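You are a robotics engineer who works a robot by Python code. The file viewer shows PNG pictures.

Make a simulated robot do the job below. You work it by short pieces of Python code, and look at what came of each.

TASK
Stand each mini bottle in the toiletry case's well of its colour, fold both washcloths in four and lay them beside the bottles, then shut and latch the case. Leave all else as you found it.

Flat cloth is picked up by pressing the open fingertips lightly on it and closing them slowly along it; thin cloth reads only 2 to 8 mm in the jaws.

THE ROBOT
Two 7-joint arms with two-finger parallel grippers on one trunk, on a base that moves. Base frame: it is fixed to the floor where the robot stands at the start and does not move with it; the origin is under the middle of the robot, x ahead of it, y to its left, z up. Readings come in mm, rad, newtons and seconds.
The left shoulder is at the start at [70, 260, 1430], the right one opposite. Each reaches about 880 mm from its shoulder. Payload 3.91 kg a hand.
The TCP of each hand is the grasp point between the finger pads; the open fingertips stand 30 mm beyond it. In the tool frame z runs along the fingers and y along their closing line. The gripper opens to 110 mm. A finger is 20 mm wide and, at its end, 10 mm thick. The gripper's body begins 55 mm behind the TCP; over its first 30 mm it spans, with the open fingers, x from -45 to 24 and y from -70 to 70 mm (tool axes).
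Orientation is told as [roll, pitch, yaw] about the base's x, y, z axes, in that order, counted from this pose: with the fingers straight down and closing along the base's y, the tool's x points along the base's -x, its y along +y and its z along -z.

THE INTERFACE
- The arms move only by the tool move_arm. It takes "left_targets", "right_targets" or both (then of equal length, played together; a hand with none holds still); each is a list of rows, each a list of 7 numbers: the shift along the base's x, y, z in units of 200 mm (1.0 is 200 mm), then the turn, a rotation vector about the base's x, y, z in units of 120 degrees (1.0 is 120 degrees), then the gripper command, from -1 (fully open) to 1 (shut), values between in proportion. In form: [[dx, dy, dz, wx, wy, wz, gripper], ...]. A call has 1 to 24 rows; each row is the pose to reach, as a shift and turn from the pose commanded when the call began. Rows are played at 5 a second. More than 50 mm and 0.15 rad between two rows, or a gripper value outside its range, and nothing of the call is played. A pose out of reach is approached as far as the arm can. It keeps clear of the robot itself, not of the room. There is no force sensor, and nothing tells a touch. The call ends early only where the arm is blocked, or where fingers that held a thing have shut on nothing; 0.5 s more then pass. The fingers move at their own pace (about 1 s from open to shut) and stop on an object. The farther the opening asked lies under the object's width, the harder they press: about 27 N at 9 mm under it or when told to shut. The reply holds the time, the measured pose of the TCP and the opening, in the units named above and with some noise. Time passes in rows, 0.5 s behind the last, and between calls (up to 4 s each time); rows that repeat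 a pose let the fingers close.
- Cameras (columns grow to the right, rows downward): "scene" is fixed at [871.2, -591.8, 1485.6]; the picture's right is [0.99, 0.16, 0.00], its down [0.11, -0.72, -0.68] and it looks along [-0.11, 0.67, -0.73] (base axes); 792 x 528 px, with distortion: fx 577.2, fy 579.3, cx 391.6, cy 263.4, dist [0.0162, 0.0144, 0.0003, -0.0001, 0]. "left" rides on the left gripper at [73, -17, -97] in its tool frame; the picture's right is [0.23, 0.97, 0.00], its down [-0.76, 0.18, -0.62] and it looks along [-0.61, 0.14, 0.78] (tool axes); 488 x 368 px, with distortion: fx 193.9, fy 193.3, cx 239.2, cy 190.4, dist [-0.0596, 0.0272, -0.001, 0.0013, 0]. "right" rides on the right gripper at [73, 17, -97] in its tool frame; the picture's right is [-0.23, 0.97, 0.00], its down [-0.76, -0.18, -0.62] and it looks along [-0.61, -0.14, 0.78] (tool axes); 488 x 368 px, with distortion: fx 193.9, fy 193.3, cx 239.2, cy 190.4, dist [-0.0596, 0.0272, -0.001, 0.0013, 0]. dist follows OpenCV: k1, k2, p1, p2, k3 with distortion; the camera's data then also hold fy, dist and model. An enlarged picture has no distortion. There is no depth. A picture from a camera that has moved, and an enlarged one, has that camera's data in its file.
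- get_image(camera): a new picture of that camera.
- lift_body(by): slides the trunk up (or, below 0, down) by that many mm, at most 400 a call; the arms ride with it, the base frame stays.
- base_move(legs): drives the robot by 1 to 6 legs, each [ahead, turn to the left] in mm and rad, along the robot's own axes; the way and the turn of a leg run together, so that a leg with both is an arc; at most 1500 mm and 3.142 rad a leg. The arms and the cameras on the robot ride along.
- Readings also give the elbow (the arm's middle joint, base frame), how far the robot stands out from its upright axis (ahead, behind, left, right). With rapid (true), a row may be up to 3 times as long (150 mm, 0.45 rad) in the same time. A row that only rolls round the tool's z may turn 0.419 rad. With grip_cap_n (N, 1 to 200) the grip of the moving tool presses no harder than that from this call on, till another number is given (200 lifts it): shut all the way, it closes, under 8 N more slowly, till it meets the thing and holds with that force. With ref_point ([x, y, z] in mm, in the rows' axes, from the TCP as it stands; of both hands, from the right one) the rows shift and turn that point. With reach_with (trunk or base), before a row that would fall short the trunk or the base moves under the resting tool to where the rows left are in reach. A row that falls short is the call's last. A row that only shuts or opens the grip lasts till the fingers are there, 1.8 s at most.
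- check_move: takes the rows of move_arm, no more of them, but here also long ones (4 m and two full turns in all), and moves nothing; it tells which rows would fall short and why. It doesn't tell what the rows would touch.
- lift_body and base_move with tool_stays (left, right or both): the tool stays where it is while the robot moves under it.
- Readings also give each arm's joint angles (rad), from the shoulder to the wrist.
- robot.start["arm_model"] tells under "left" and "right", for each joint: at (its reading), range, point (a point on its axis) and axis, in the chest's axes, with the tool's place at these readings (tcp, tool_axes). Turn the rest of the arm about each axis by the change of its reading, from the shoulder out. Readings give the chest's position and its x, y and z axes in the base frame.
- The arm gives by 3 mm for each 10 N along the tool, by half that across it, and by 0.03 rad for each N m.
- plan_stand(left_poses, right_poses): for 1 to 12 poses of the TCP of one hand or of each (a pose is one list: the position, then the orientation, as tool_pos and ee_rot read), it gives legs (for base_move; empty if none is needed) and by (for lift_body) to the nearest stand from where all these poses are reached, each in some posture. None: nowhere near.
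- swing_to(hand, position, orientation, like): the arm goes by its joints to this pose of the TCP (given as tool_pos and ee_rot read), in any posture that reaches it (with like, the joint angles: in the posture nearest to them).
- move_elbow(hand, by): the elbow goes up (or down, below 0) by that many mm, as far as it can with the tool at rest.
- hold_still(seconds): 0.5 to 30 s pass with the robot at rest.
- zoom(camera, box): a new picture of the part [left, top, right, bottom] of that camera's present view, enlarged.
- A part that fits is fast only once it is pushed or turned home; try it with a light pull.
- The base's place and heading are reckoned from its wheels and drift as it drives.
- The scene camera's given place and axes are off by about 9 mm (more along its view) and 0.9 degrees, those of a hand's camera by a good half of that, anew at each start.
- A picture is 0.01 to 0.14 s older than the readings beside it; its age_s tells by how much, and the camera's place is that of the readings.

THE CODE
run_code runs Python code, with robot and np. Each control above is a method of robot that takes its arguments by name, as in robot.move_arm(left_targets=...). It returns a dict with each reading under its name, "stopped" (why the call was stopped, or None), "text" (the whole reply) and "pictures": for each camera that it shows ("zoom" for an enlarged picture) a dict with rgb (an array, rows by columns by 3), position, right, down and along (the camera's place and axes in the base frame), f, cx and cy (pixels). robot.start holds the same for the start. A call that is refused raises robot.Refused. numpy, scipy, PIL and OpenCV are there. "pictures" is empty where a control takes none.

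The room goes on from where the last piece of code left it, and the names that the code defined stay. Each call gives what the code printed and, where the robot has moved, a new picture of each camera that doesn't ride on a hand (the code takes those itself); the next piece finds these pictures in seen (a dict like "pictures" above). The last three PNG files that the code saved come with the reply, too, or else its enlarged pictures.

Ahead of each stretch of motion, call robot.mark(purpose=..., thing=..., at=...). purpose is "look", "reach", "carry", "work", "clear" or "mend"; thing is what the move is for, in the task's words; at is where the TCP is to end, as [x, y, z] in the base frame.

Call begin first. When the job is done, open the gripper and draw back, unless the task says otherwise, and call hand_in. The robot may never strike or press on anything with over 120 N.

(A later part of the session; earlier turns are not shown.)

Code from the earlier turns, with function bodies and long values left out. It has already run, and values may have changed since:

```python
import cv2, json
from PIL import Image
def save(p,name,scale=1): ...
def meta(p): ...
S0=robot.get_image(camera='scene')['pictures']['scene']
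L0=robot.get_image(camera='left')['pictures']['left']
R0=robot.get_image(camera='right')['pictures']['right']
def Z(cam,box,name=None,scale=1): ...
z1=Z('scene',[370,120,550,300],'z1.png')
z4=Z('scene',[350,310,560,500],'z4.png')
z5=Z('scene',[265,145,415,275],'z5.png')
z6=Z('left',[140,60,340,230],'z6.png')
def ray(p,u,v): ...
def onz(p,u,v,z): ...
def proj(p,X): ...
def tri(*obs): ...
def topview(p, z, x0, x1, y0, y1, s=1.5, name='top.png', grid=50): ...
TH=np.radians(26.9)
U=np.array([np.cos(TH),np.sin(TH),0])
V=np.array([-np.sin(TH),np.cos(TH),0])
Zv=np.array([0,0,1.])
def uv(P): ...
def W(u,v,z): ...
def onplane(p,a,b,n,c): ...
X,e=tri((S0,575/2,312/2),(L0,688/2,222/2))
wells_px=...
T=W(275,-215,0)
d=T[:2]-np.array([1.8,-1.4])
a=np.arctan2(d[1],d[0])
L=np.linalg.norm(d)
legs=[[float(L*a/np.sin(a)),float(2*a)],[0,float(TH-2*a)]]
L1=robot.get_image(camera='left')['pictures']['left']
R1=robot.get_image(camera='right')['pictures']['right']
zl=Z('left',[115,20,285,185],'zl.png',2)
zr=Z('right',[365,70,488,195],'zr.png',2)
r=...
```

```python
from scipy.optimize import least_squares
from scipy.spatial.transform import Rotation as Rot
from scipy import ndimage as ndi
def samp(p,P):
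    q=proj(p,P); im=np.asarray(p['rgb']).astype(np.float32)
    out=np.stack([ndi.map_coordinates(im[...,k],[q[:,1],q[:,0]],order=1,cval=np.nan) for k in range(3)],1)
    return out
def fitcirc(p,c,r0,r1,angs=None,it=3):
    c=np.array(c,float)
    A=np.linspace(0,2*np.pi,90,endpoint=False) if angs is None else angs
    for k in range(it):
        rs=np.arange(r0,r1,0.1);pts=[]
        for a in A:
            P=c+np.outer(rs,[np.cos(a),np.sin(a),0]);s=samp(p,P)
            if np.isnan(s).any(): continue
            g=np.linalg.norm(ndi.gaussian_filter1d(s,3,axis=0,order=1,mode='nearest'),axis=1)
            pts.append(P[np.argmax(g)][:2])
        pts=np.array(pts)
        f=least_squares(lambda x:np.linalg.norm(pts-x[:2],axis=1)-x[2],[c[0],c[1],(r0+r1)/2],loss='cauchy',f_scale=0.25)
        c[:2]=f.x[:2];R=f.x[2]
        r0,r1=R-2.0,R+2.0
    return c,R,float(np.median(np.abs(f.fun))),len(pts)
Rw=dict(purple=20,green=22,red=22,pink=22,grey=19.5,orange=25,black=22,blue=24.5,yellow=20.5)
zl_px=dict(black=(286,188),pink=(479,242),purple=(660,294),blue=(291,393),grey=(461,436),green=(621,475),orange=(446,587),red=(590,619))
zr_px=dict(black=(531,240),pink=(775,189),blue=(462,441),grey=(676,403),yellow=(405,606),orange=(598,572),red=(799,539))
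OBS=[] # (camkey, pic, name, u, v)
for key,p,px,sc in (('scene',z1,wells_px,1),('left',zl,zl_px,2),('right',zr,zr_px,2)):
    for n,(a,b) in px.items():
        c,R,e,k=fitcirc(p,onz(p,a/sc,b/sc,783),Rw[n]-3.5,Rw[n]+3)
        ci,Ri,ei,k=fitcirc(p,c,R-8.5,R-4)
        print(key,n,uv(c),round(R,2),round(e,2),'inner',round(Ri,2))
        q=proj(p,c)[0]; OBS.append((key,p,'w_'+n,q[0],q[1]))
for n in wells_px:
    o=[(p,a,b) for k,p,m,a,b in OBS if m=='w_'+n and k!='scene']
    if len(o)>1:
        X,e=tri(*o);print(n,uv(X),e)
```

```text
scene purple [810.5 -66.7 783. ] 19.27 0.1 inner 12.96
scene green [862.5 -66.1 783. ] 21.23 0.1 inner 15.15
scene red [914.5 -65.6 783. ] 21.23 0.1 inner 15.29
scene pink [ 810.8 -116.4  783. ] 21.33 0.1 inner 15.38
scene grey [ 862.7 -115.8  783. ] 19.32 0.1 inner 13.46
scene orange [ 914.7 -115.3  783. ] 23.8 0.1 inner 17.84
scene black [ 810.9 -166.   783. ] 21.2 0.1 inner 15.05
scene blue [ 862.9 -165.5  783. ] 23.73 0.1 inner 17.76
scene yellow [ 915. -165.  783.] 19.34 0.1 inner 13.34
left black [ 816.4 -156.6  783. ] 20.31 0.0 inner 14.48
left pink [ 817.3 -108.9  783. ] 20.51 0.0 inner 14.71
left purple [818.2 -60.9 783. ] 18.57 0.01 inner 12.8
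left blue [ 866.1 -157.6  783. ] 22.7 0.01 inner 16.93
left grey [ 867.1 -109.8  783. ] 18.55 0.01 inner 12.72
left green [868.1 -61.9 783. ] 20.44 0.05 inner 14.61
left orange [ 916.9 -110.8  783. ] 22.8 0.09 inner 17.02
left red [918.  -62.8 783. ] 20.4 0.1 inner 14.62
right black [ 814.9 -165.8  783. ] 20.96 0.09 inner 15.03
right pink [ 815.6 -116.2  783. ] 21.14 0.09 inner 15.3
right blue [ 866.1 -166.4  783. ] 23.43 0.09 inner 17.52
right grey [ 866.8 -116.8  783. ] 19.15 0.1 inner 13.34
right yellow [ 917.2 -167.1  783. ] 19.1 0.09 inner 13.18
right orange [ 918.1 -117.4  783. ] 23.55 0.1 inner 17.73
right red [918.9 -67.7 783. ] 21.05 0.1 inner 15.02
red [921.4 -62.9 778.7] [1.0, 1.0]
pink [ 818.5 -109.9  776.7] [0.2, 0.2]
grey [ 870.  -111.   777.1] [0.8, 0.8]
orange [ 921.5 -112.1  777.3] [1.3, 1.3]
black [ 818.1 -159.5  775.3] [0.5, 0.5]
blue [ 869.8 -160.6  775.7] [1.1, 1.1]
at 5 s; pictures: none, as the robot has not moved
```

```python
AM=robot.start['arm_model']
R0m=np.diag([-1.,1,-1])
def ori(psi=0,tilt=0,roll=0):
    # psi: deg from table normal, tilt: fingers forward, roll about heading
    return (Rot.from_euler('z',TH+np.radians(psi))*Rot.from_euler('y',-np.radians(tilt))*Rot.from_euler('x',np.radians(roll))).as_matrix()@R0m
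def rpy2R(e): return Rot.from_euler('xyz',e).as_matrix()@R0m
def R2rpy(R): return Rot.from_matrix(R@R0m).as_euler('xyz')
ST={}
def upd(r):
    for k,v in r.items():
        if k not in('pictures','text'): ST[k]=v
    return r
upd(robot.hold_still(seconds=0.5)) if False else None
def fk(h,q):
    m=AM[h];R=np.eye(3);t=np.zeros(3);pts=[]
    for i in range(7):
        p=np.array(m['point'][i]);pts.append(R@p+t)
        Ri=Rot.from_rotvec(np.array(m['axis'][i])*(q[i]-m['at'][i])).as_matrix()
        t=R@(p-Ri@p)+t;R=R@Ri
    return R@np.array(m['tcp'])+t,R@np.array(m['tool_axes']).T,np.array(pts)
def ik(h,P,R,chest,Rc,q0,margin=0.07):
    m=AM[h];rg=np.array(m['range']);p=Rc.T@(P-chest);Rr=Rc.T@R;q0=np.clip(q0,rg[:,0]+margin+1e-3,rg[:,1]-margin-1e-3)
    def f(q):
        a,b,_=fk(h,q);return np.r_[(a-p),200*Rot.from_matrix(b@Rr.T).as_rotvec(),0.5*(q-q0)]
    s=least_squares(f,q0,bounds=(rg[:,0]+margin,rg[:,1]-margin),max_nfev=60)
    return s.x,np.linalg.norm(s.fun[:6]),fk(h,s.x)[2]@Rc.T+chest
ST.update({'left_joint angles':[0.496,-0.096,-0.18,1.23,0.012,-1.735,0.19],'right_joint angles':[0.253,-0.154,0.084,1.656,-0.489,-1.937,0.419]})
Rc=Rot.from_euler('z',0.4645).as_matrix();chest=np.array([332.3,-62.3,1426.6])
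print(uv(chest),uv(fk('left',ST['left_joint angles'])[0]@Rc.T+chest))
caps2=dict(grey=(653,328),purple=(655,453),red=(769,635),green=(962,623),pink=(1079,554),blue=(1075,700),orange=(1197,768),black=(1291,664),yellow=(830,910))
bases2=dict(grey=(659,382),purple=(660,507),red=(771,689),green=(955,678),pink=(1067,607),blue=(1062,756),orange=(1177,824),black=(1266,716),yellow=(828,962))
B0={}
for n in caps2:
    b=onz(S0,bases2[n][0]/2,bases2[n][1]/2,750)
    o,d=ray(S0,caps2[n][0]/2,caps2[n][1]/2); t=np.linalg.norm((b-o)[:2])/np.linalg.norm(d[:2]); top=o+d*t
    B0[n]=top;print(n,uv(b),uv(top))
print('box',uv(onz(S0,650/2,268/2,823)),uv(onz(S0,750/2,245/2,823)),uv(tri((S0,640/2,232/2),(L0,770/2,350/2))[0]))
for zc in(1430,1360,1300,1240):
    ch=chest.copy();ch[2]=zc;out=[]
    for h,P,R in [('left',W(665,-52,815),ori(0,10)),('left',W(660,-425,815),ori(-45,15)),('left',W(921,-62,860),ori(-10,20)),('left',W(921,-62,815),ori(-10,20)),('right',W(921,-112,815),ori(20,20)),('right',W(870,-62,815),ori(25,20)),('right',W(1008,-566,815),ori(0,25)),('right',W(630,-630,815),ori(0,20)),('right',W(620,-450,780),ori(0,10))]:
        q,e,pts=ik(h,P,R,ch,Rc,np.array(ST[h+'_joint angles']));out.append((round(e),round(q[3],2),round(q[5],2),int(pts[3][2])))
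    print(zc,out)
```

```text
[ 268.2 -205.9 1426.6] [848.9 -52.3 940.4]
grey [662.2 -50.5 750. ] [661.8 -50.4 815.6]
purple [ 622.7 -216.1  750. ] [ 623.6 -216.2  815.2]
red [ 657.9 -430.7  750. ] [ 657.  -430.4  817.6]
green [ 796.8 -464.7  750. ] [ 794.8 -463.5  817.8]
pink [ 912.1 -428.   750. ] [ 910.3 -426.6  814.1]
blue [ 843.4 -552.4  750. ] [ 840.9 -550.2  819.6]
orange [ 894.5 -626.1  750. ] [ 891.9 -622.6  819.8]
black [1005.3 -567.9  750. ] [1004.2 -566.4  814.2]
yellow [ 629.5 -643.2  750. ] [ 628.6 -642.8  825.5]
box [679.7  34.2 823. ] [785.2  42.1 823. ] [670.1  25.2 866.6]
1430 [(0, np.float64(1.58), np.float64(-1.35), 1050), (26, np.float64(0.79), np.float64(-0.9), 1127), (0, np.float64(0.81), np.float64(-1.03), 1128), (0, np.float64(0.44), np.float64(-0.77), 1156), (62, np.float64(0.29), np.float64(-0.59), 1191), (57, np.float64(0.41), np.float64(-0.61), 1178), (50, np.float64(0.18), np.float64(-0.5), 1198), (0, np.float64(1.59), np.float64(-1.06), 1055), (0, np.float64(1.59), np.float64(-1.21), 1055)]
1360 [(0, np.float64(1.82), np.float64(-1.58), 981), (12, np.float64(0.98), np.float64(-1.13), 1063), (0, np.float64(1.11), np.float64(-1.29), 1048), (0, np.float64(0.93), np.float64(-1.13), 1052), (31, np.float64(0.37), np.float64(-0.76), 1141), (29, np.float64(0.52), np.float64(-0.79), 1126), (13, np.float64(0.18), np.float64(-0.65), 1157), (0, np.float64(1.77), np.float64(-1.35), 981), (0, np.float64(1.84), np.float64(-1.43), 984)]
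1300 [(0, np.float64(1.99), np.float64(-1.77), 921), (15, np.float64(1.15), np.float64(-1.29), 1004), (0, np.float64(1.28), np.float64(-1.47), 991), (0, np.float64(1.16), np.float64(-1.34), 988), (11, np.float64(0.45), np.float64(-0.91), 1101), (13, np.float64(0.61), np.float64(-0.94), 1085), (0, np.float64(0.57), np.float64(-0.96), 1069), (0, np.float64(2.04), np.float64(-1.66), 940), (0, np.float64(2.03), np.float64(-1.64), 925)]
1240 [(6, np.float64(2.14), np.float64(-1.94), 862), (26, np.float64(1.45), np.float64(-1.58), 917), (0, np.float64(1.41), np.float64(-1.64), 940), (0, np.float64(1.32), np.float64(-1.52), 932), (0, np.float64(0.63), np.float64(-1.16), 1042), (5, np.float64(0.68), np.float64(-1.02), 1053), (0, np.float64(0.84), np.float64(-1.19), 998), (0, np.float64(2.2), np.float64(-1.86), 877), (0, np.float64(2.2), np.float64(-1.84), 869)]
at 5 s; pictures: none, as the robot has not moved
```

```python
from scipy.spatial.transform import Slerp
CMD={'left':dict(P=np.array([780.6,337.1,939.8]),R=rpy2R([0,0.001,0.464]),w=110.),'right':dict(P=np.array([855.8,-15.8,954.5]),R=rpy2R([0,0,0.464]),w=110.)}
def gcmd(w): return float(np.clip(1-2*w/110,-1,1))
def meas(h): return np.array(ST[h+'_tool_pos'],float),rpy2R(ST[h+'_ee_rot'])
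def sync(h):
    CMD[h]['P'],CMD[h]['R']=meas(h)
def path(h,wps,step=40,astep=0.12,blend=25,start=None,ease=0.45,n=None):
    s=start or (CMD[h]['P'],CMD[h]['R'],CMD[h]['w'])
    Ps=[np.array(s[0],float)];Rs=[s[1]];ws=[s[2]]
    for wp in wps:
        P,R,w=(list(wp)+[None,None])[:3]
        Ps.append(np.array(P,float) if P is not None else Ps[-1]);Rs.append(R if R is not None else Rs[-1]);ws.append(w if w is not None else ws[-1])
    d=[max(np.linalg.norm(Ps[i+1]-Ps[i])/step,Rot.from_matrix(Rs[i+1]@Rs[i].T).magnitude()/astep,1e-3) for i in range(len(Ps)-1)]
    T=np.r_[0,np.cumsum(d)];Ps=np.array(Ps);sl=Slerp(T,Rot.from_matrix(np.array(Rs)))
    N=n or int(np.ceil(T[-1]+(1.0 if ease else 0)))
    wt=np.ones(N)
    if ease and N>1: wt[0]=0.7;wt[-1]=ease
    if ease and N>3: wt[-2]=0.85
    ts=np.cumsum(wt)/wt.sum()*T[-1]
    out=[]
    for t in ts:
        b=min(blend/step,t,T[-1]-t); tt=np.clip(t+np.linspace(-b,b,9),0,T[-1])
        P=np.array([np.interp(tt,T,Ps[:,k]).mean() for k in range(3)])
        out.append((P,sl(min(t,T[-1])).as_matrix(),float(np.interp(t,T,ws))))
    return out
def rows_of(h,pl):
    return [list(map(float,np.r_[(P-CMD[h]['P'])/200,Rot.from_matrix(R@CMD[h]['R'].T).as_rotvec()/np.radians(120),gcmd(w)])) for P,R,w in pl]
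def report(h):
    P,R=meas(h)
    print(h,'uvz',uv(P),'err',(uv(P)-uv(CMD[h]['P'])).round(1),'rot',round(Rot.from_matrix(R@CMD[h]['R'].T).magnitude(),3),'w',ST[h+'_gripper_width'],'q',ST[h+'_joint angles'],'elb',uv(ST[h+'_elbow']))
def pad(left,right):
    n=max(len(left or []),len(right or []))
    return {h:list(pl)+[pl[-1]]*(n-len(pl)) for h,pl in(('left',left),('right',right)) if pl},n
def play(left=None,right=None,**kw):
    pl,n=pad(left,right);k=int(np.ceil(n/24));sz=int(np.ceil(n/k));ok=True
    for i in range(0,n,sz):
        r=upd(robot.move_arm(**{h+'_targets':rows_of(h,p[i:i+sz]) for h,p in pl.items()},**kw))
        for h,p in pl.items(): CMD[h]['P'],CMD[h]['R'],CMD[h]['w']=p[i:i+sz][-1]
        extra=[l for l in r['text'].split('\n') if not l.startswith(('t:','left_','right_','trunk travel','robot x','stands out','chest'))]
        if r['stopped'] or extra:
            print('STOP/NOTE:',r['stopped'],extra)
            if r['stopped'] or any('reach' in e or 'short' in e for e in extra):
                for h in pl: report(h);sync(h)
                return False
    for h in pl: report(h)
    print('t',ST['t'],'chest',uv(ST['chest position']))
    return True
def check(left=None,right=None):
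    pl,n=pad(left,right);idx=np.unique(np.linspace(0,n-1,min(n,24)).round().astype(int))
    r=robot.check_move(**{h+'_targets':rows_of(h,[p[i] for i in idx]) for h,p in pl.items()});print('check:',r['text']);return r
def tcp_for(G,R,back=20): return np.array(G,float)-back*R[:,2]
Rl=ori(0,10);Rr=ori(5,20)
pl=path('left',[(tcp_for(W(655,-55,875),Rl),Rl,60)])
pr=path('right',[(tcp_for(W(650,-432,880),Rr),Rr,60)])
check(pl,pr)
```

```text
check: every row is in reach
at 5 s; pictures: scene
```

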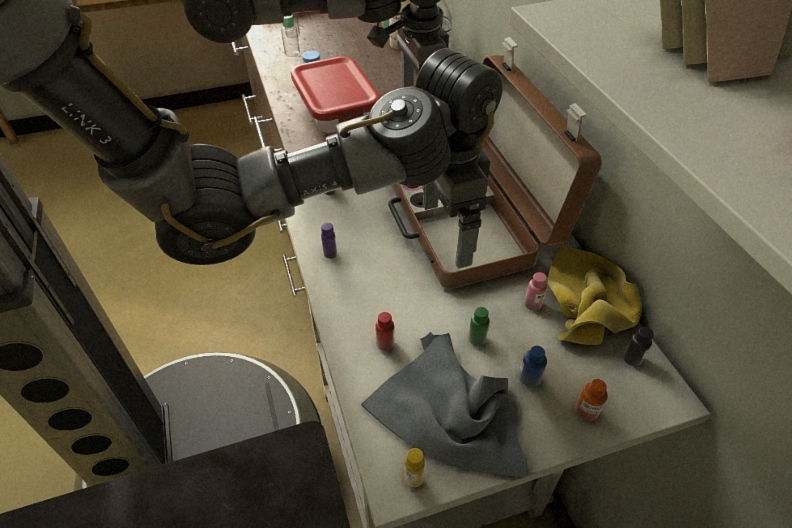

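```python
def Zat(cam,P,half,name=None,scale=1):
    p=robot.get_image(camera=cam)['pictures'][cam];q=proj(p,P)[0];H,Wd=p['rgb'].shape[:2]
    hx=half*Wd/H
    x=np.clip(q[0],hx,Wd-hx);y=np.clip(q[1],half,H-half)
    return Z(cam,[float(x-hx),float(y-half),float(x+hx),float(y+half)],name,scale)
def sheet(ps,name,cols=3,h=360,marks=None):
    ims=[]
    for i,p in enumerate(ps):
        im=np.ascontiguousarray(np.asarray(p['rgb']).astype(np.uint8)).copy()
        if marks and marks[i] is not None:
            for q in np.atleast_2d(marks[i]): cv2.circle(im,(int(round(q[0]*8)),int(round(q[1]*8))),8,(0,255,255),-1,cv2.LINE_AA,3)
        ims.append(im)
    H=max(i.shape[0] for i in ims);Wd=max(i.shape[1] for i in ims);rows=int(np.ceil(len(ims)/cols))
    out=np.zeros((rows*H,min(cols,len(ims))*Wd,3),np.uint8)
    for i,im in enumerate(ims): out[i//cols*H:i//cols*H+im.shape[0],i%cols*Wd:i%cols*Wd+im.shape[1]]=im
    Image.fromarray(out).save(name)
ZS={n:Zat('scene',B0[n]-[0,0,28],44) for n in B0 if n!='grey'};ZS['grey']=z5
ZR1={n:Zat('right',B0[n]+[2,5,-15],36) for n in('red','green','pink')}
sheet([ZR1[n] for n in ZR1],'a.png')
sheet([ZS[n] for n in('red','green','pink','blue','orange','black')],'b.png',cols=2)
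for z in(870,885):
    print([uv(onz(L1,a/2,b/2,z)) for a,b in[(745,10),(720,90),(690,185),(700,215)]])
    print([uv(onz(S0,a/2,b/2,z)) for a,b in[(625,215),(650,226),(750,203),(760,190)]])
print([uv(onz(L1,a/2,b/2,823)) for a,b in[(655,20),(560,240),(500,400)]])
```

```text
[array([740.9,   9.7, 870. ]), array([760.1,  14.4, 870. ]), array([790.,  21., 870.]), array([799.4,  31.4, 870. ])]
[array([665.1,  59.4, 870. ]), array([683.7,  33.5, 870. ]), array([786.4,  42.8, 870. ]), array([802.7,  62.4, 870. ])]
[array([744. ,   2.6, 885. ]), array([761.5,   6.9, 885. ]), array([788.8,  12.9, 885. ]), array([797.4,  22.4, 885. ])]
[array([661.3,  35.5, 885. ]), array([679.4,  10.2, 885. ]), array([779.7,  19.3, 885. ]), array([795.6,  38.4, 885. ])]
[array([741.1,  -2.3, 823. ]), array([836.1,  -9. , 823. ]), array([957.3, -11.3, 823. ])]
at 5 s; pictures: a.png, b.png
```

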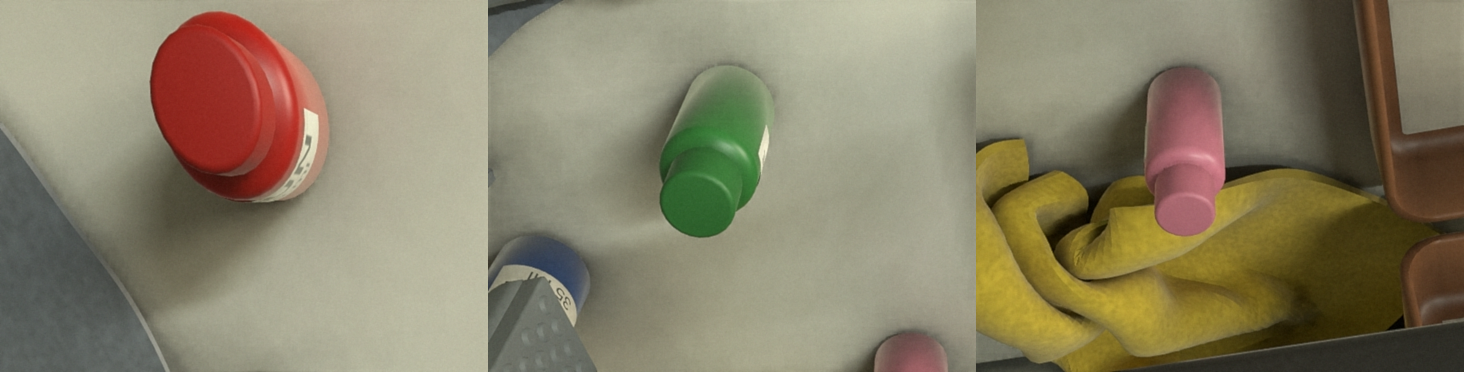

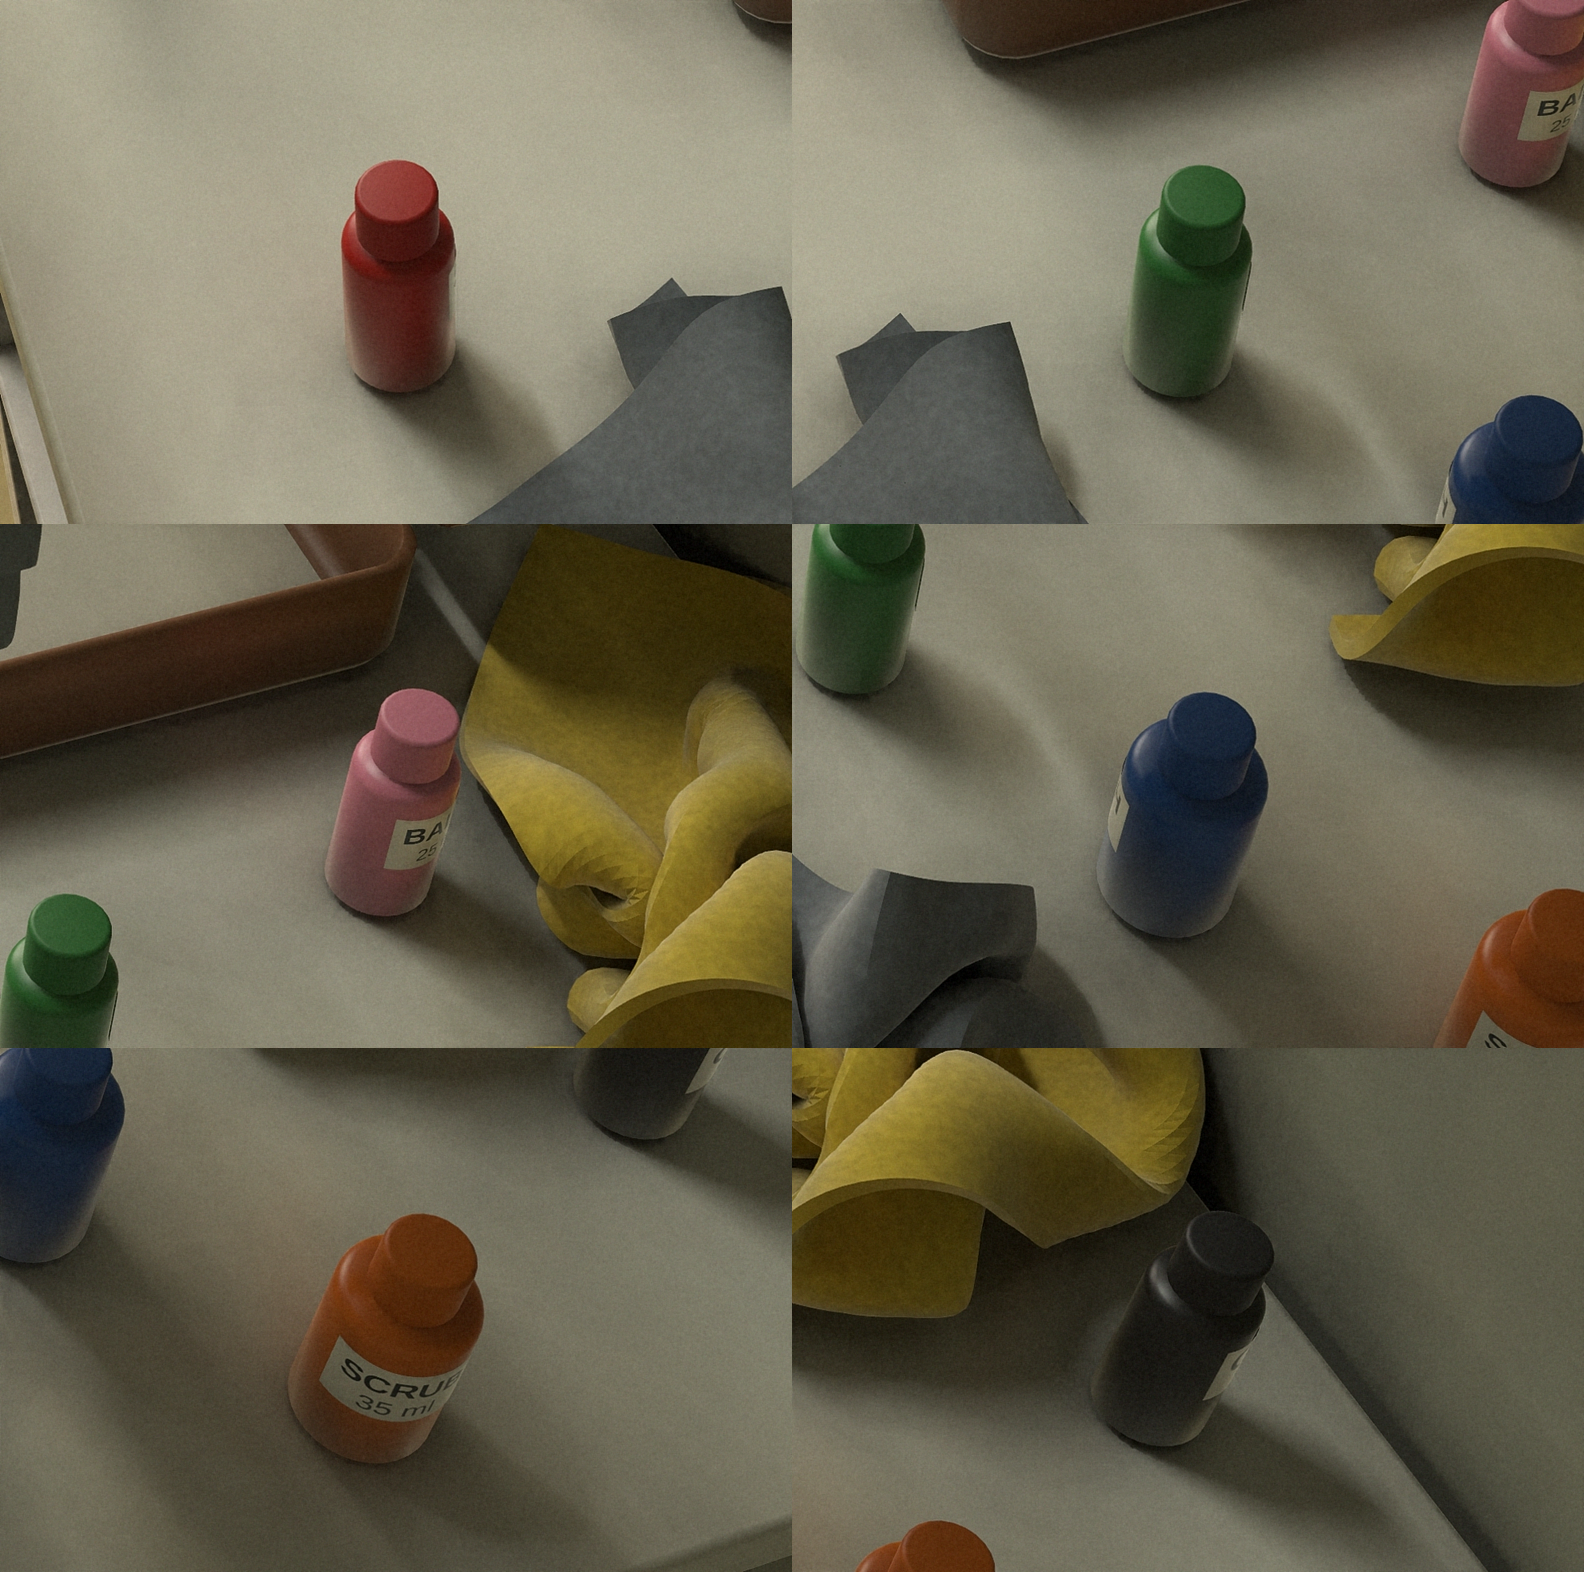

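```python
Rl=ori(75,15);Rr=ori(5,22)
pl=path('left',[(tcp_for(W(667,-52,878),Rl),Rl,50)])
pr=path('right',[(tcp_for(W(660,-430,875),Rr),Rr,56)],n=len(pl))
r=check(pl,pr)
if 'every row' in r['text']:
    robot.mark(purpose='reach',thing='grey and red mini bottles',at=pl[-1][0].tolist())
    play(pl,pr)
    r=upd(robot.lift_body(by=-150,tool_stays='both'));print(r['text'])
    L2=robot.get_image(camera='left')['pictures']['left']
    R2=robot.get_image(camera='right')['pictures']['right']
    save(L2,'l.png',2);save(R2,'r.png',2)
```

```text
check: every row is in reach
STOP/NOTE: None ["left joints allow a turn about the tool's z of: [1.745, -1.571]", "right joints allow a turn about the tool's z of: [2.269, -5.76]"]
left uvz [665.4 -57.  897.3] err [-0.3  0.   0. ] rot 0.002 w 49.4 q [0.278, 0.258, -1.028, 1.721, 0.609, -1.878, 1.686] elb [ 456.4  123.9 1073. ]
right uvz [ 651.7 -431.2  893.3] err [-0.8 -0.5 -0.2] rot 0.003 w 54.9 q [-0.195, 0.215, -0.195, 1.97, -0.438, -1.333, 0.621] elb [ 294.2 -540.6 1057. ]
t 8.7 chest [ 267.9 -206.6 1426.7]
t: 10.1
left_tool_pos: [619.1, 250.0, 897.9]
left_ee_rot: [0.0, -0.262, 1.778]
left_gripper_width: 49.4
left_joint angles: [0.335, 0.291, -1.061, 1.838, 0.595, -2.007, 1.733]
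left_elbow: [363.0, 336.0, 1042.0]
left hand out of reach, approached as far as the arm can: row 1
right_tool_pos: [776.3, -89.2, 893.6]
right_ee_rot: [-0.004, -0.38, 0.56]
right_gripper_width: 54.9
right_joint angles: [-0.211, -0.016, 0.054, 2.087, -0.6, -1.484, 0.457]
right_elbow: [466.0, -282.0, 1010.0]
trunk travel left (down, up): [-896.0, 44.0]
robot x, y, heading: [334.8, -59.6, 0.462]
stands out: [450.0, 280.0, 410.0, 320.0]
chest position: [332.0, -62.7, 1386.8]
chest axes: [[0.894, 0.4481, 0.0], [-0.4481, 0.894, 0.0001], [0.0, -0.0001, 1.0]]
at 10 s; pictures: scene, l.png, r.png
```

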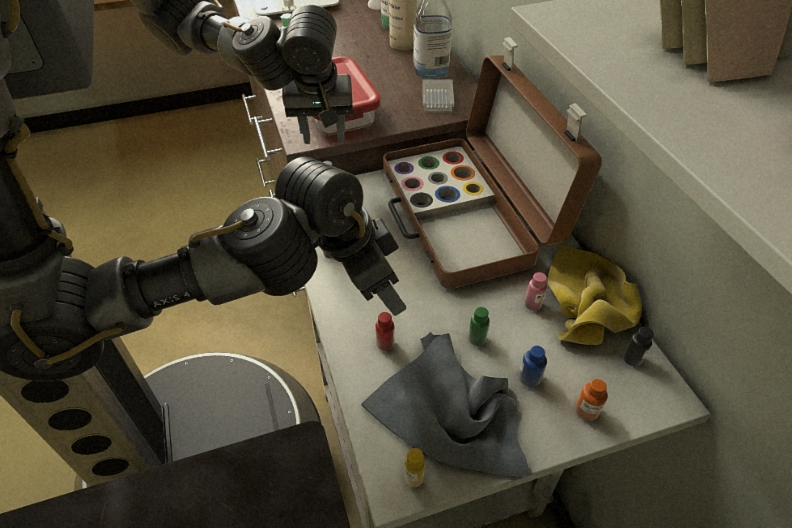

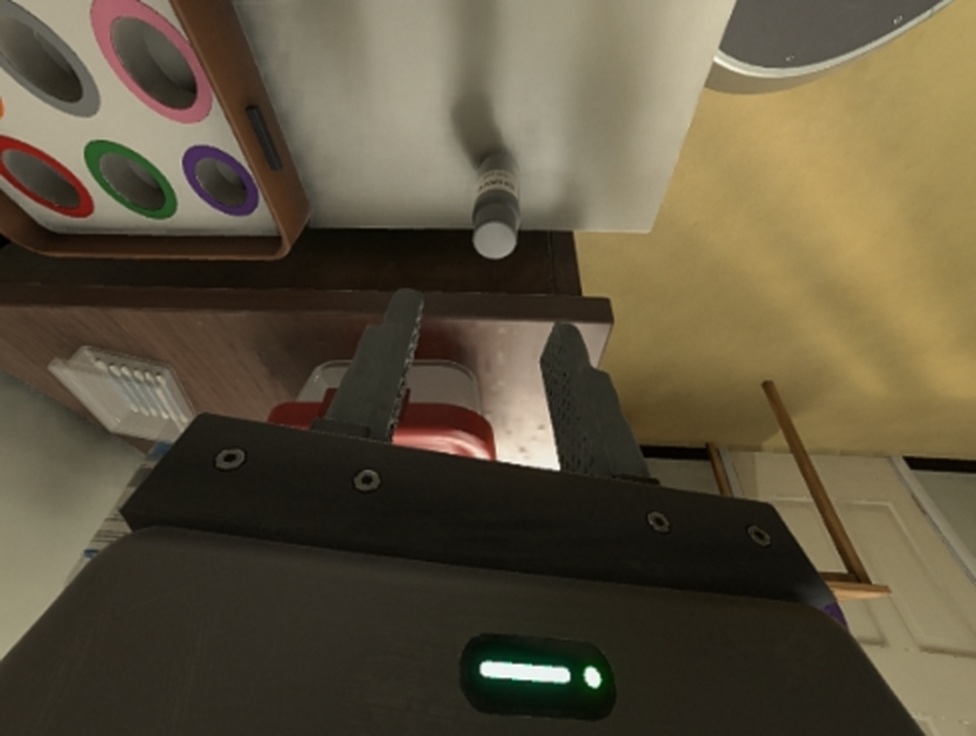

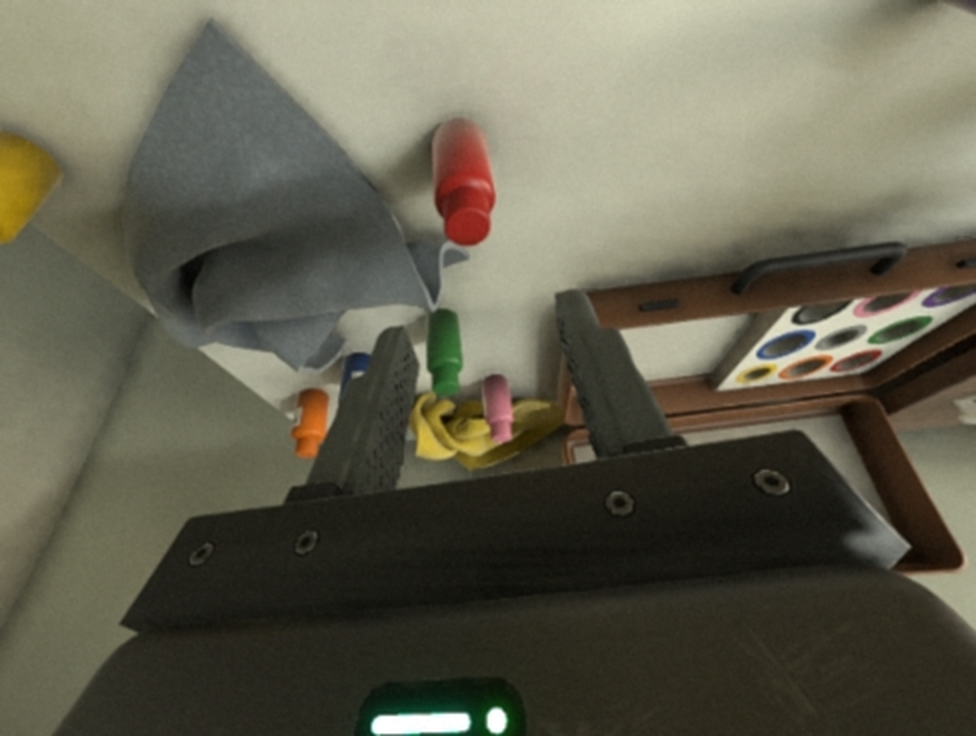

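```python
zl2=Z('left',[0,0,150,115],'a.png',2)
zr2=Z('right',[350,115,488,215],'b.png',2)
zg2=Z('left',[207,70,287,131]);zred2=Z('right',[190,60,275,125]);zfar2=Z('right',[140,150,270,240])
sheet([zg2,zred2,zfar2,z6],'c.png',cols=2)
```

```text
at 10 s; pictures: a.png, b.png, c.png
```

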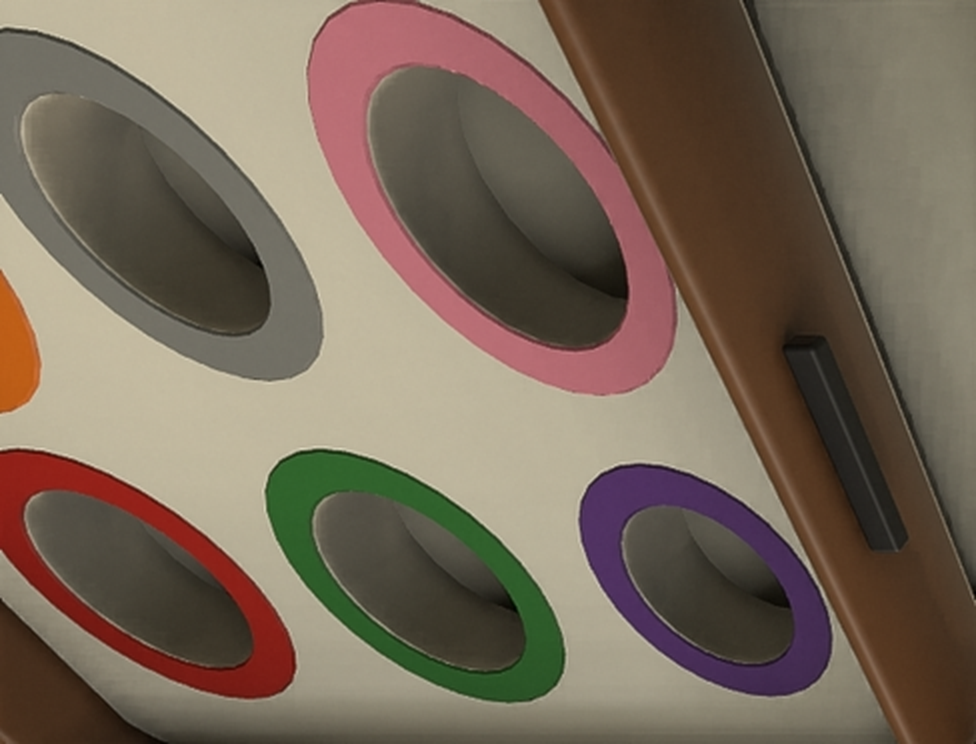

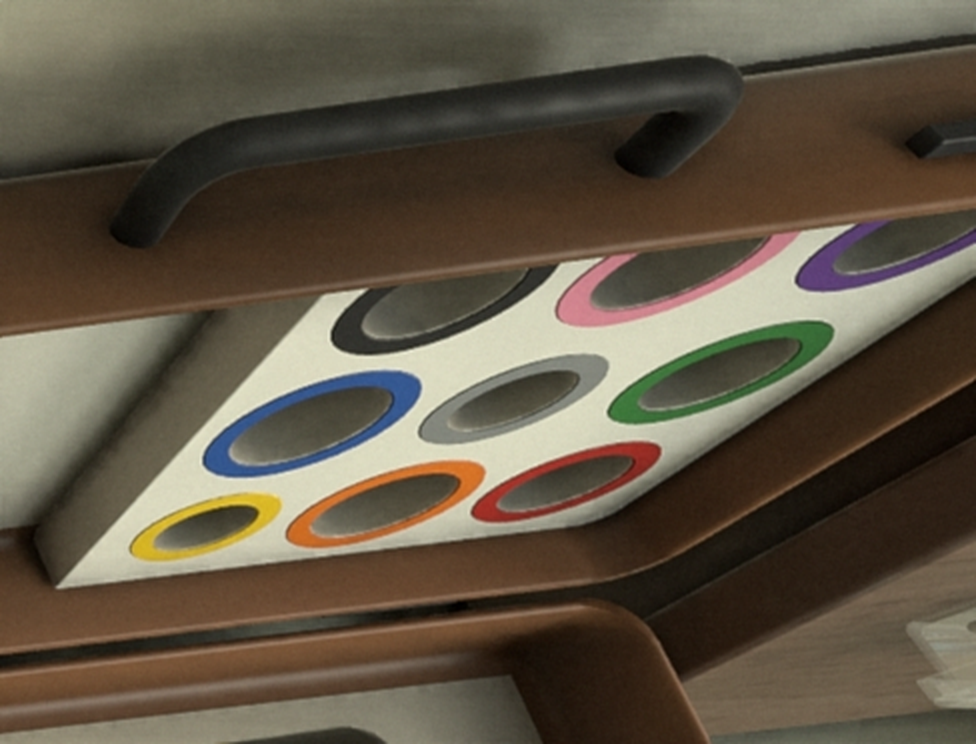

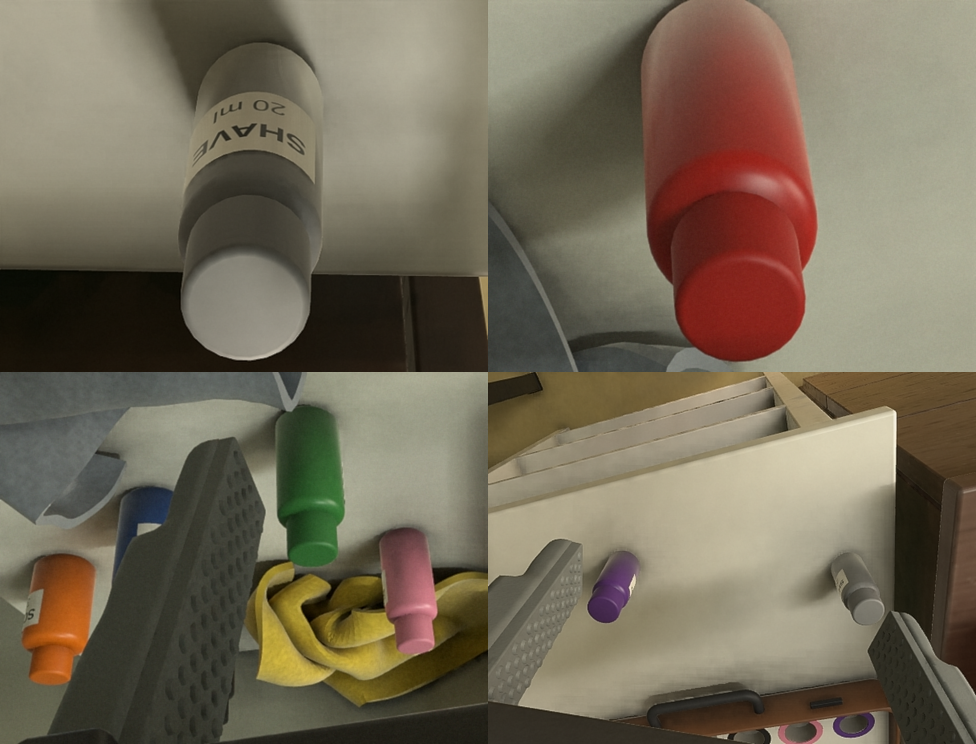

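```python
WELL={n:W(818.5+51.6*i,-60.5-50*j,776) for i,row in enumerate([('purple','pink','black'),('green','grey','blue'),('red','orange','yellow')]) for j,n in enumerate(row)}
def add(key,p,name,a,b): OBS.append((key,p,name,float(a),float(b)))
for key,p,px in (('left',zl2,dict(pink=(492,197),purple=(706,580),green=(416,575))),('right',zr2,dict(blue=(312,424),grey=(513,398),green=(720,372),yellow=(206,527),orange=(386,504),red=(566,482)))):
    for n,(a,b) in px.items():
        c,R,e,k=fitcirc(p,onz(p,a/2,b/2,776),Rw[n]-4,Rw[n]+3.5)
        print(key,n,uv(c),round(R,2),round(e,2));q=proj(p,c)[0];add(key,p,'w_'+n,*q)
add('left',zg2,'c_grey',246,305);add('right',zred2,'c_red',740-488,309)
add('right',zfar2,'c_green',313.5,554-372);add('right',zfar2,'c_pink',416,646-372);add('right',zfar2,'c_orange',48,677-372)
add('right',ZR1['red'],'c_red',205,96);add('right',ZR1['green'],'c_green',697-488,203);add('right',ZR1['pink'],'c_pink',1184-976,214)
add('scene',ZS['red'],'c_red',397,191);add('scene',ZS['green'],'c_green',1204-792,197);add('scene',ZS['pink'],'c_pink',420,716-524)
add('scene',ZS['blue'],'c_blue',1213-792,726-524);add('scene',ZS['orange'],'c_orange',431,1249-1048);add('scene',ZS['black'],'c_black',1230-792,1243-1048)
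add('scene',z5,'c_grey',342,77);add('scene',z5,'c_purple',343,328);add('scene',z4,'c_yellow',286,403)
add('left0',z6,'c_grey',869-488,612-372);add('left0',z6,'c_purple',603-488,608-372)
add('right0',R0,'c_purple',882/2,369/2)
add('scene',z5,'t_corner',144,186);add('left0',z6,'t_corner',896-488,406-372);add('left',L2,'t_corner',651/2,232/2)
add('scene',z4,'t_cloth',136,260);add('right',R2,'t_cloth',211/2,18/2);add('left0',L0,'t_cloth',62/2,336/2)
CAL={k:np.zeros(6) for k in('scene','left','right')}
def corr(p,d):
    q=dict(p);M=np.array([p['right'],p['down'],p['along']]).T
    M2=M@Rot.from_rotvec(d[3:]).as_matrix()
    q['position']=np.array(p['position'])+M@d[:3];q['right'],q['down'],q['along']=M2.T
    return q
def odo(p,o):
    q=dict(p);R=Rot.from_euler('z',o[2]).as_matrix();c=W(800,-200,0)
    q['position']=R@(p['position']-c)+c+[o[0],o[1],0]
    for k in('right','down','along'):q[k]=R@p[k]
    return q
PTS={}
def solve(verbose=True):
    names=sorted({o[2] for o in OBS if sum(x[2]==o[2] for x in OBS)>1})
    poses=sorted({(o[0],tuple(np.round(o[1]['position'],1))) for o in OBS if o[0]!='scene'})
    X0=[PTS.get(n,tri(*[(o[1],o[3],o[4]) for o in OBS if o[2]==n])[0]) for n in names]
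    x0=np.r_[CAL['scene'],CAL['left'],CAL['right'],np.zeros(3),np.zeros(6*len(poses)),np.ravel(X0)]
    sig=np.r_[[10]*3,[0.012]*3,([3]*3+[0.006]*3)*2,[6,6,0.01],([0.45]*3+[0.0018]*3)*len(poses)];ns=len(sig)
    use=[o for o in OBS if o[2] in names]
    def f(x):
        X=x[ns:].reshape(-1,3);res=[]
        for k,p,n,a,b in use:
            ci={'s':0,'l':6,'r':12}[k[0]];d=x[ci:ci+6].copy()
            if k!='scene':
                j=21+6*poses.index((k,tuple(np.round(p['position'],1))));d=d+x[j:j+6]
            q=corr(p,d)
            if k.endswith('0'): q=odo(q,x[18:21])
            P=X[names.index(n)];e=proj(q,P)[0]-[a,b];dist=np.linalg.norm(P-q['position'])
            s=np.hypot((0.15 if n[0]=='w' else 0.35 if n[0]=='c' else 0.8)*p['f']/dist,0.4 if n[0]=='w' else 1.0)
            res+=list(e/s)
        zs=np.array([X[i,2] for i,n in enumerate(names) if n[0]=='w'])
        return np.r_[res,x[:ns]/sig,(zs-zs.mean())/0.15]
    s=least_squares(f,x0,x_scale=np.r_[sig,np.ones(len(x0)-ns)],loss='soft_l1',f_scale=2)
    x=s.x;cov=np.linalg.pinv(s.jac.T@s.jac);sd=np.sqrt(np.diag(cov))
    for k,i in(('scene',0),('left',6),('right',12)):
        CAL[k]=x[i:i+6];print(k,x[i:i+3].round(1),np.degrees(x[i+3:i+6]).round(2),'sd',sd[i:i+3].round(1))
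    print('odo',x[18:21].round(3),'rms',np.sqrt(np.mean(s.fun[:2*len(use)]**2)).round(2),'max',np.abs(s.fun[:2*len(use)]).max().round(1))
    for i,n in enumerate(names):
        PTS[n]=x[ns+3*i:ns+3*i+3]
        if verbose: print(n,uv(PTS[n]),sd[ns+3*i:ns+3*i+3].round(1))
solve()
```

```text
left pink [ 810.6 -111.2  776. ] 20.9 0.01
left purple [811.5 -62.2 776. ] 18.92 0.01
left green [862.2 -63.2 776. ] 20.84 0.0
right blue [ 872.  -159.3  776. ] 24.18 0.11
right grey [ 872.8 -108.3  776. ] 19.79 0.19
right green [873.5 -57.3 776. ] 21.77 0.18
right yellow [ 924.5 -160.   776. ] 19.75 0.23
right orange [ 925.2 -109.1  776. ] 24.24 0.21
right red [926. -58. 776.] 21.65 0.19
scene [-5.   2.4  4.3] [0.05 0.37 1.02] sd [3.4 2.7 5.4]
left [-2.4 -0.1 -4.9] [ 0.09 -0.11 -0.4 ] sd [1.1 1.7 1.6]
right [-0.3 -1.7  0.8] [-0.06 -0.22 -0.06] sd [1.6 1.8 1.7]
odo [-0.756 -2.563 -0.011] rms 0.26 max 0.7
c_green [ 792.4 -467.7  816.6] [1.4 1.7 1.8]
c_grey [666.8 -56.4 818.6] [1.1 1.4 2.2]
c_orange [ 885.5 -627.6  817.2] [2.1 2.2 2.1]
c_pink [ 905.7 -435.4  816.8] [1.6 1.6 1.9]
c_purple [ 625.  -218.9  817.1] [1.2 1.3 2. ]
c_red [ 656.2 -430.6  817.3] [1.2 1.6 1.7]
t_cloth [ 592.  -517.2  752.4] [1.6 2.1 2.2]
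t_corner [570.9 -18.3 749.2] [1.7 1.7 2.7]
w_black [ 815.8 -164.6  776.7] [0.8 0.9 1.8]
w_blue [ 867.6 -165.3  776.7] [1.  1.  1.8]
w_green [869.  -65.5 776.8] [1.  1.2 1.8]
w_grey [ 868.3 -115.4  776.8] [1.  1.1 1.8]
w_orange [ 920.1 -116.2  776.8] [1.1 1.2 1.8]
w_pink [ 816.5 -114.7  776.7] [0.8 0.9 1.8]
w_purple [817.1 -64.8 776.8] [0.9 1.1 1.8]
w_red [920.8 -66.2 776.8] [1.1 1.3 1.8]
w_yellow [ 919.5 -166.1  776.7] [1.1 1.2 1.8]
at 10 s; pictures: none, as the robot has not moved
```

```python
_play=play
def play(left=None,right=None,**kw):
    pl,n=pad(left,right);k=int(np.ceil(n/24));sz=int(np.ceil(n/k))
    for i in range(0,n,sz):
        r=upd(robot.move_arm(**{h+'_targets':rows_of(h,p[i:i+sz]) for h,p in pl.items()},**kw))
        for h,p in pl.items(): CMD[h]['P'],CMD[h]['R'],CMD[h]['w']=p[i:i+sz][-1]
        extra=[l for l in r['text'].split('\n') if not l.startswith(('t:','left_','right_','trunk travel','robot x','stands out','chest')) and 'joints allow' not in l]
        if r['stopped'] or extra:
            print('STOP/NOTE:',r['stopped'],extra)
            if r['stopped'] or any('reach' in e or 'short' in e for e in extra):
                for h in pl: report(h);sync(h)
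                return False
    for h in pl: report(h)
    print('t',ST['t'],'chest',uv(ST['chest position']))
    return True
def C(p,cam): return corr(p,CAL[cam])
def griprow(pl,w,n=1): return pl+[(pl[-1][0],pl[-1][1],w)]*n
def last(pl): return pl[-1]
def cap_hand(h,P,half=40): return Zat(h,P,half)
h='left';R=ori(75,15);c=PTS['c_grey'];G=np.r_[c[:2],795]
robot.mark(purpose='reach',thing='grey mini bottle',at=tcp_for(G,R).tolist())
p1=path(h,[(tcp_for(G+[0,0,35],R),R,44),(tcp_for(G,R),R,44)],step=35,blend=10)
ok=play(left=griprow(p1,8))
Pg,Rg=meas(h)
zh=Zat(h,c-[0,0,15],50,'a.png',2)
print(proj(C(zh,h),c)*2)
```

```text
left uvz [665.2 -61.5 814. ] err [-0.2 -0.1 -0.3] rot 0.005 w 22.5 q [0.225, 0.199, -0.979, 1.573, 0.614, -1.733, 1.639] elb [ 439.8  102.1 1024. ]
t 11.8 chest [ 267.9 -206.2 1386.7]
[[506.78920079 506.12077914]]
at 12 s; pictures: scene, a.png
```

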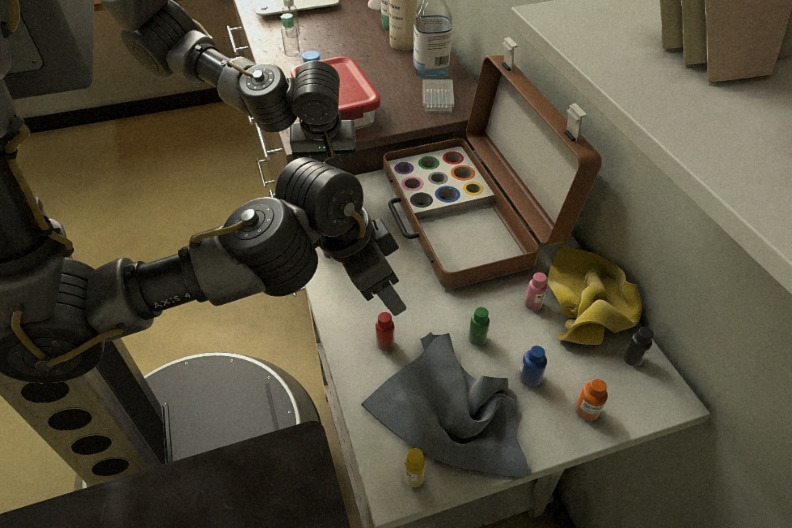

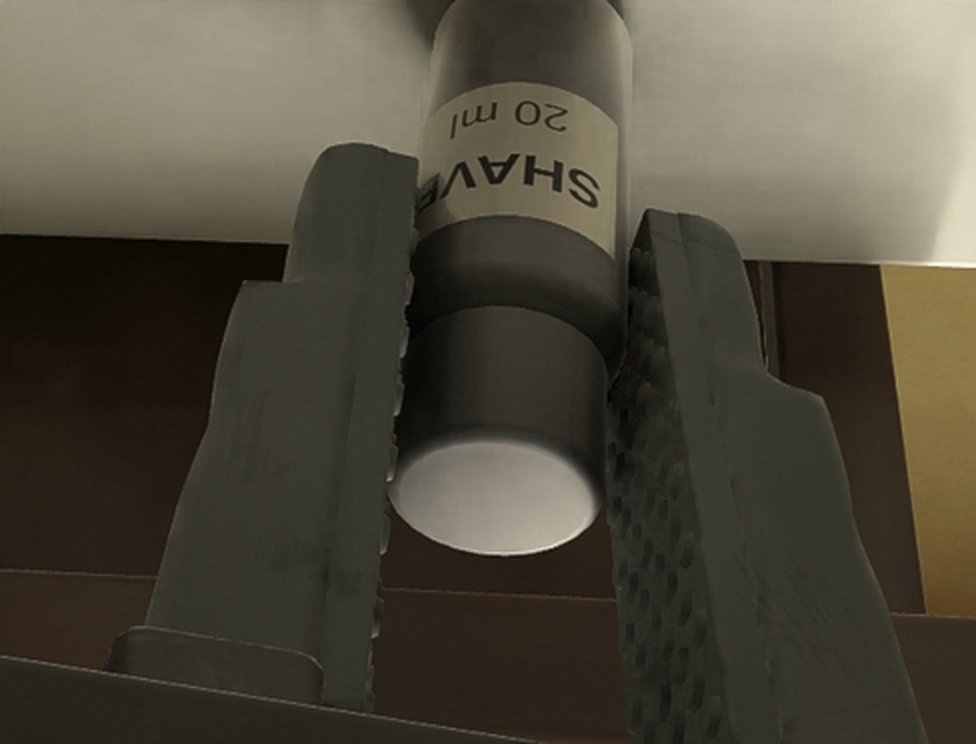

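```python
def wellG(n,z): return np.r_[PTS['w_'+n][:2],z]
def show_well(h,n,Gz,name='a.png',half=55,rb=11.5):
    P,R=meas(h);G=P+20*R[:,2]
    w=PTS['w_'+n];p=Zat(h,w+[0,0,12],half);pc=C(p,h)
    im=cv2.resize(np.asarray(p['rgb']).astype(np.uint8),None,fx=2,fy=2,interpolation=cv2.INTER_CUBIC)
    A=np.linspace(0,2*np.pi,48);circ=np.stack([np.cos(A),np.sin(A),0*A],1)
    for cen,r,col in((w,Rw[n]-0.6,(0,255,255)),(G-[0,0,Gz-750],rb,(255,0,255))):
        for q in proj(pc,cen+r*circ): cv2.circle(im,(int(q[0]*2+1),int(q[1]*2+1)),1,col,-1)
    Image.fromarray(im).save(name)
    print('G',uv(G),'well',uv(w))
    return p
n='grey'
robot.mark(purpose='carry',thing='grey mini bottle',at=tcp_for(wellG(n,799),R).tolist())
p2=path(h,[(tcp_for(np.r_[G[:2],862],R),R),(tcp_for(wellG(n,862),R),R),(tcp_for(wellG(n,828),R),R)],step=42,blend=25)
r=check(left=p2)
if 'every row' in r['text']:
    play(left=p2); pw=show_well(h,n,795)
```

```text
check: every row is in reach
left uvz [ 867.1 -119.8  847. ] err [ 0.1  0.6 -0.3] rot 0.005 w 22.5 q [0.668, -0.218, -0.574, 0.689, 0.407, -1.433, 1.491] elb [ 585.6  -45.9 1116. ]
t 14.8 chest [ 268.  -206.  1386.7]
G [ 868.5 -114.8  827.7] well [ 868.3 -115.4  776.8]
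at 15 s; pictures: scene, a.png
```

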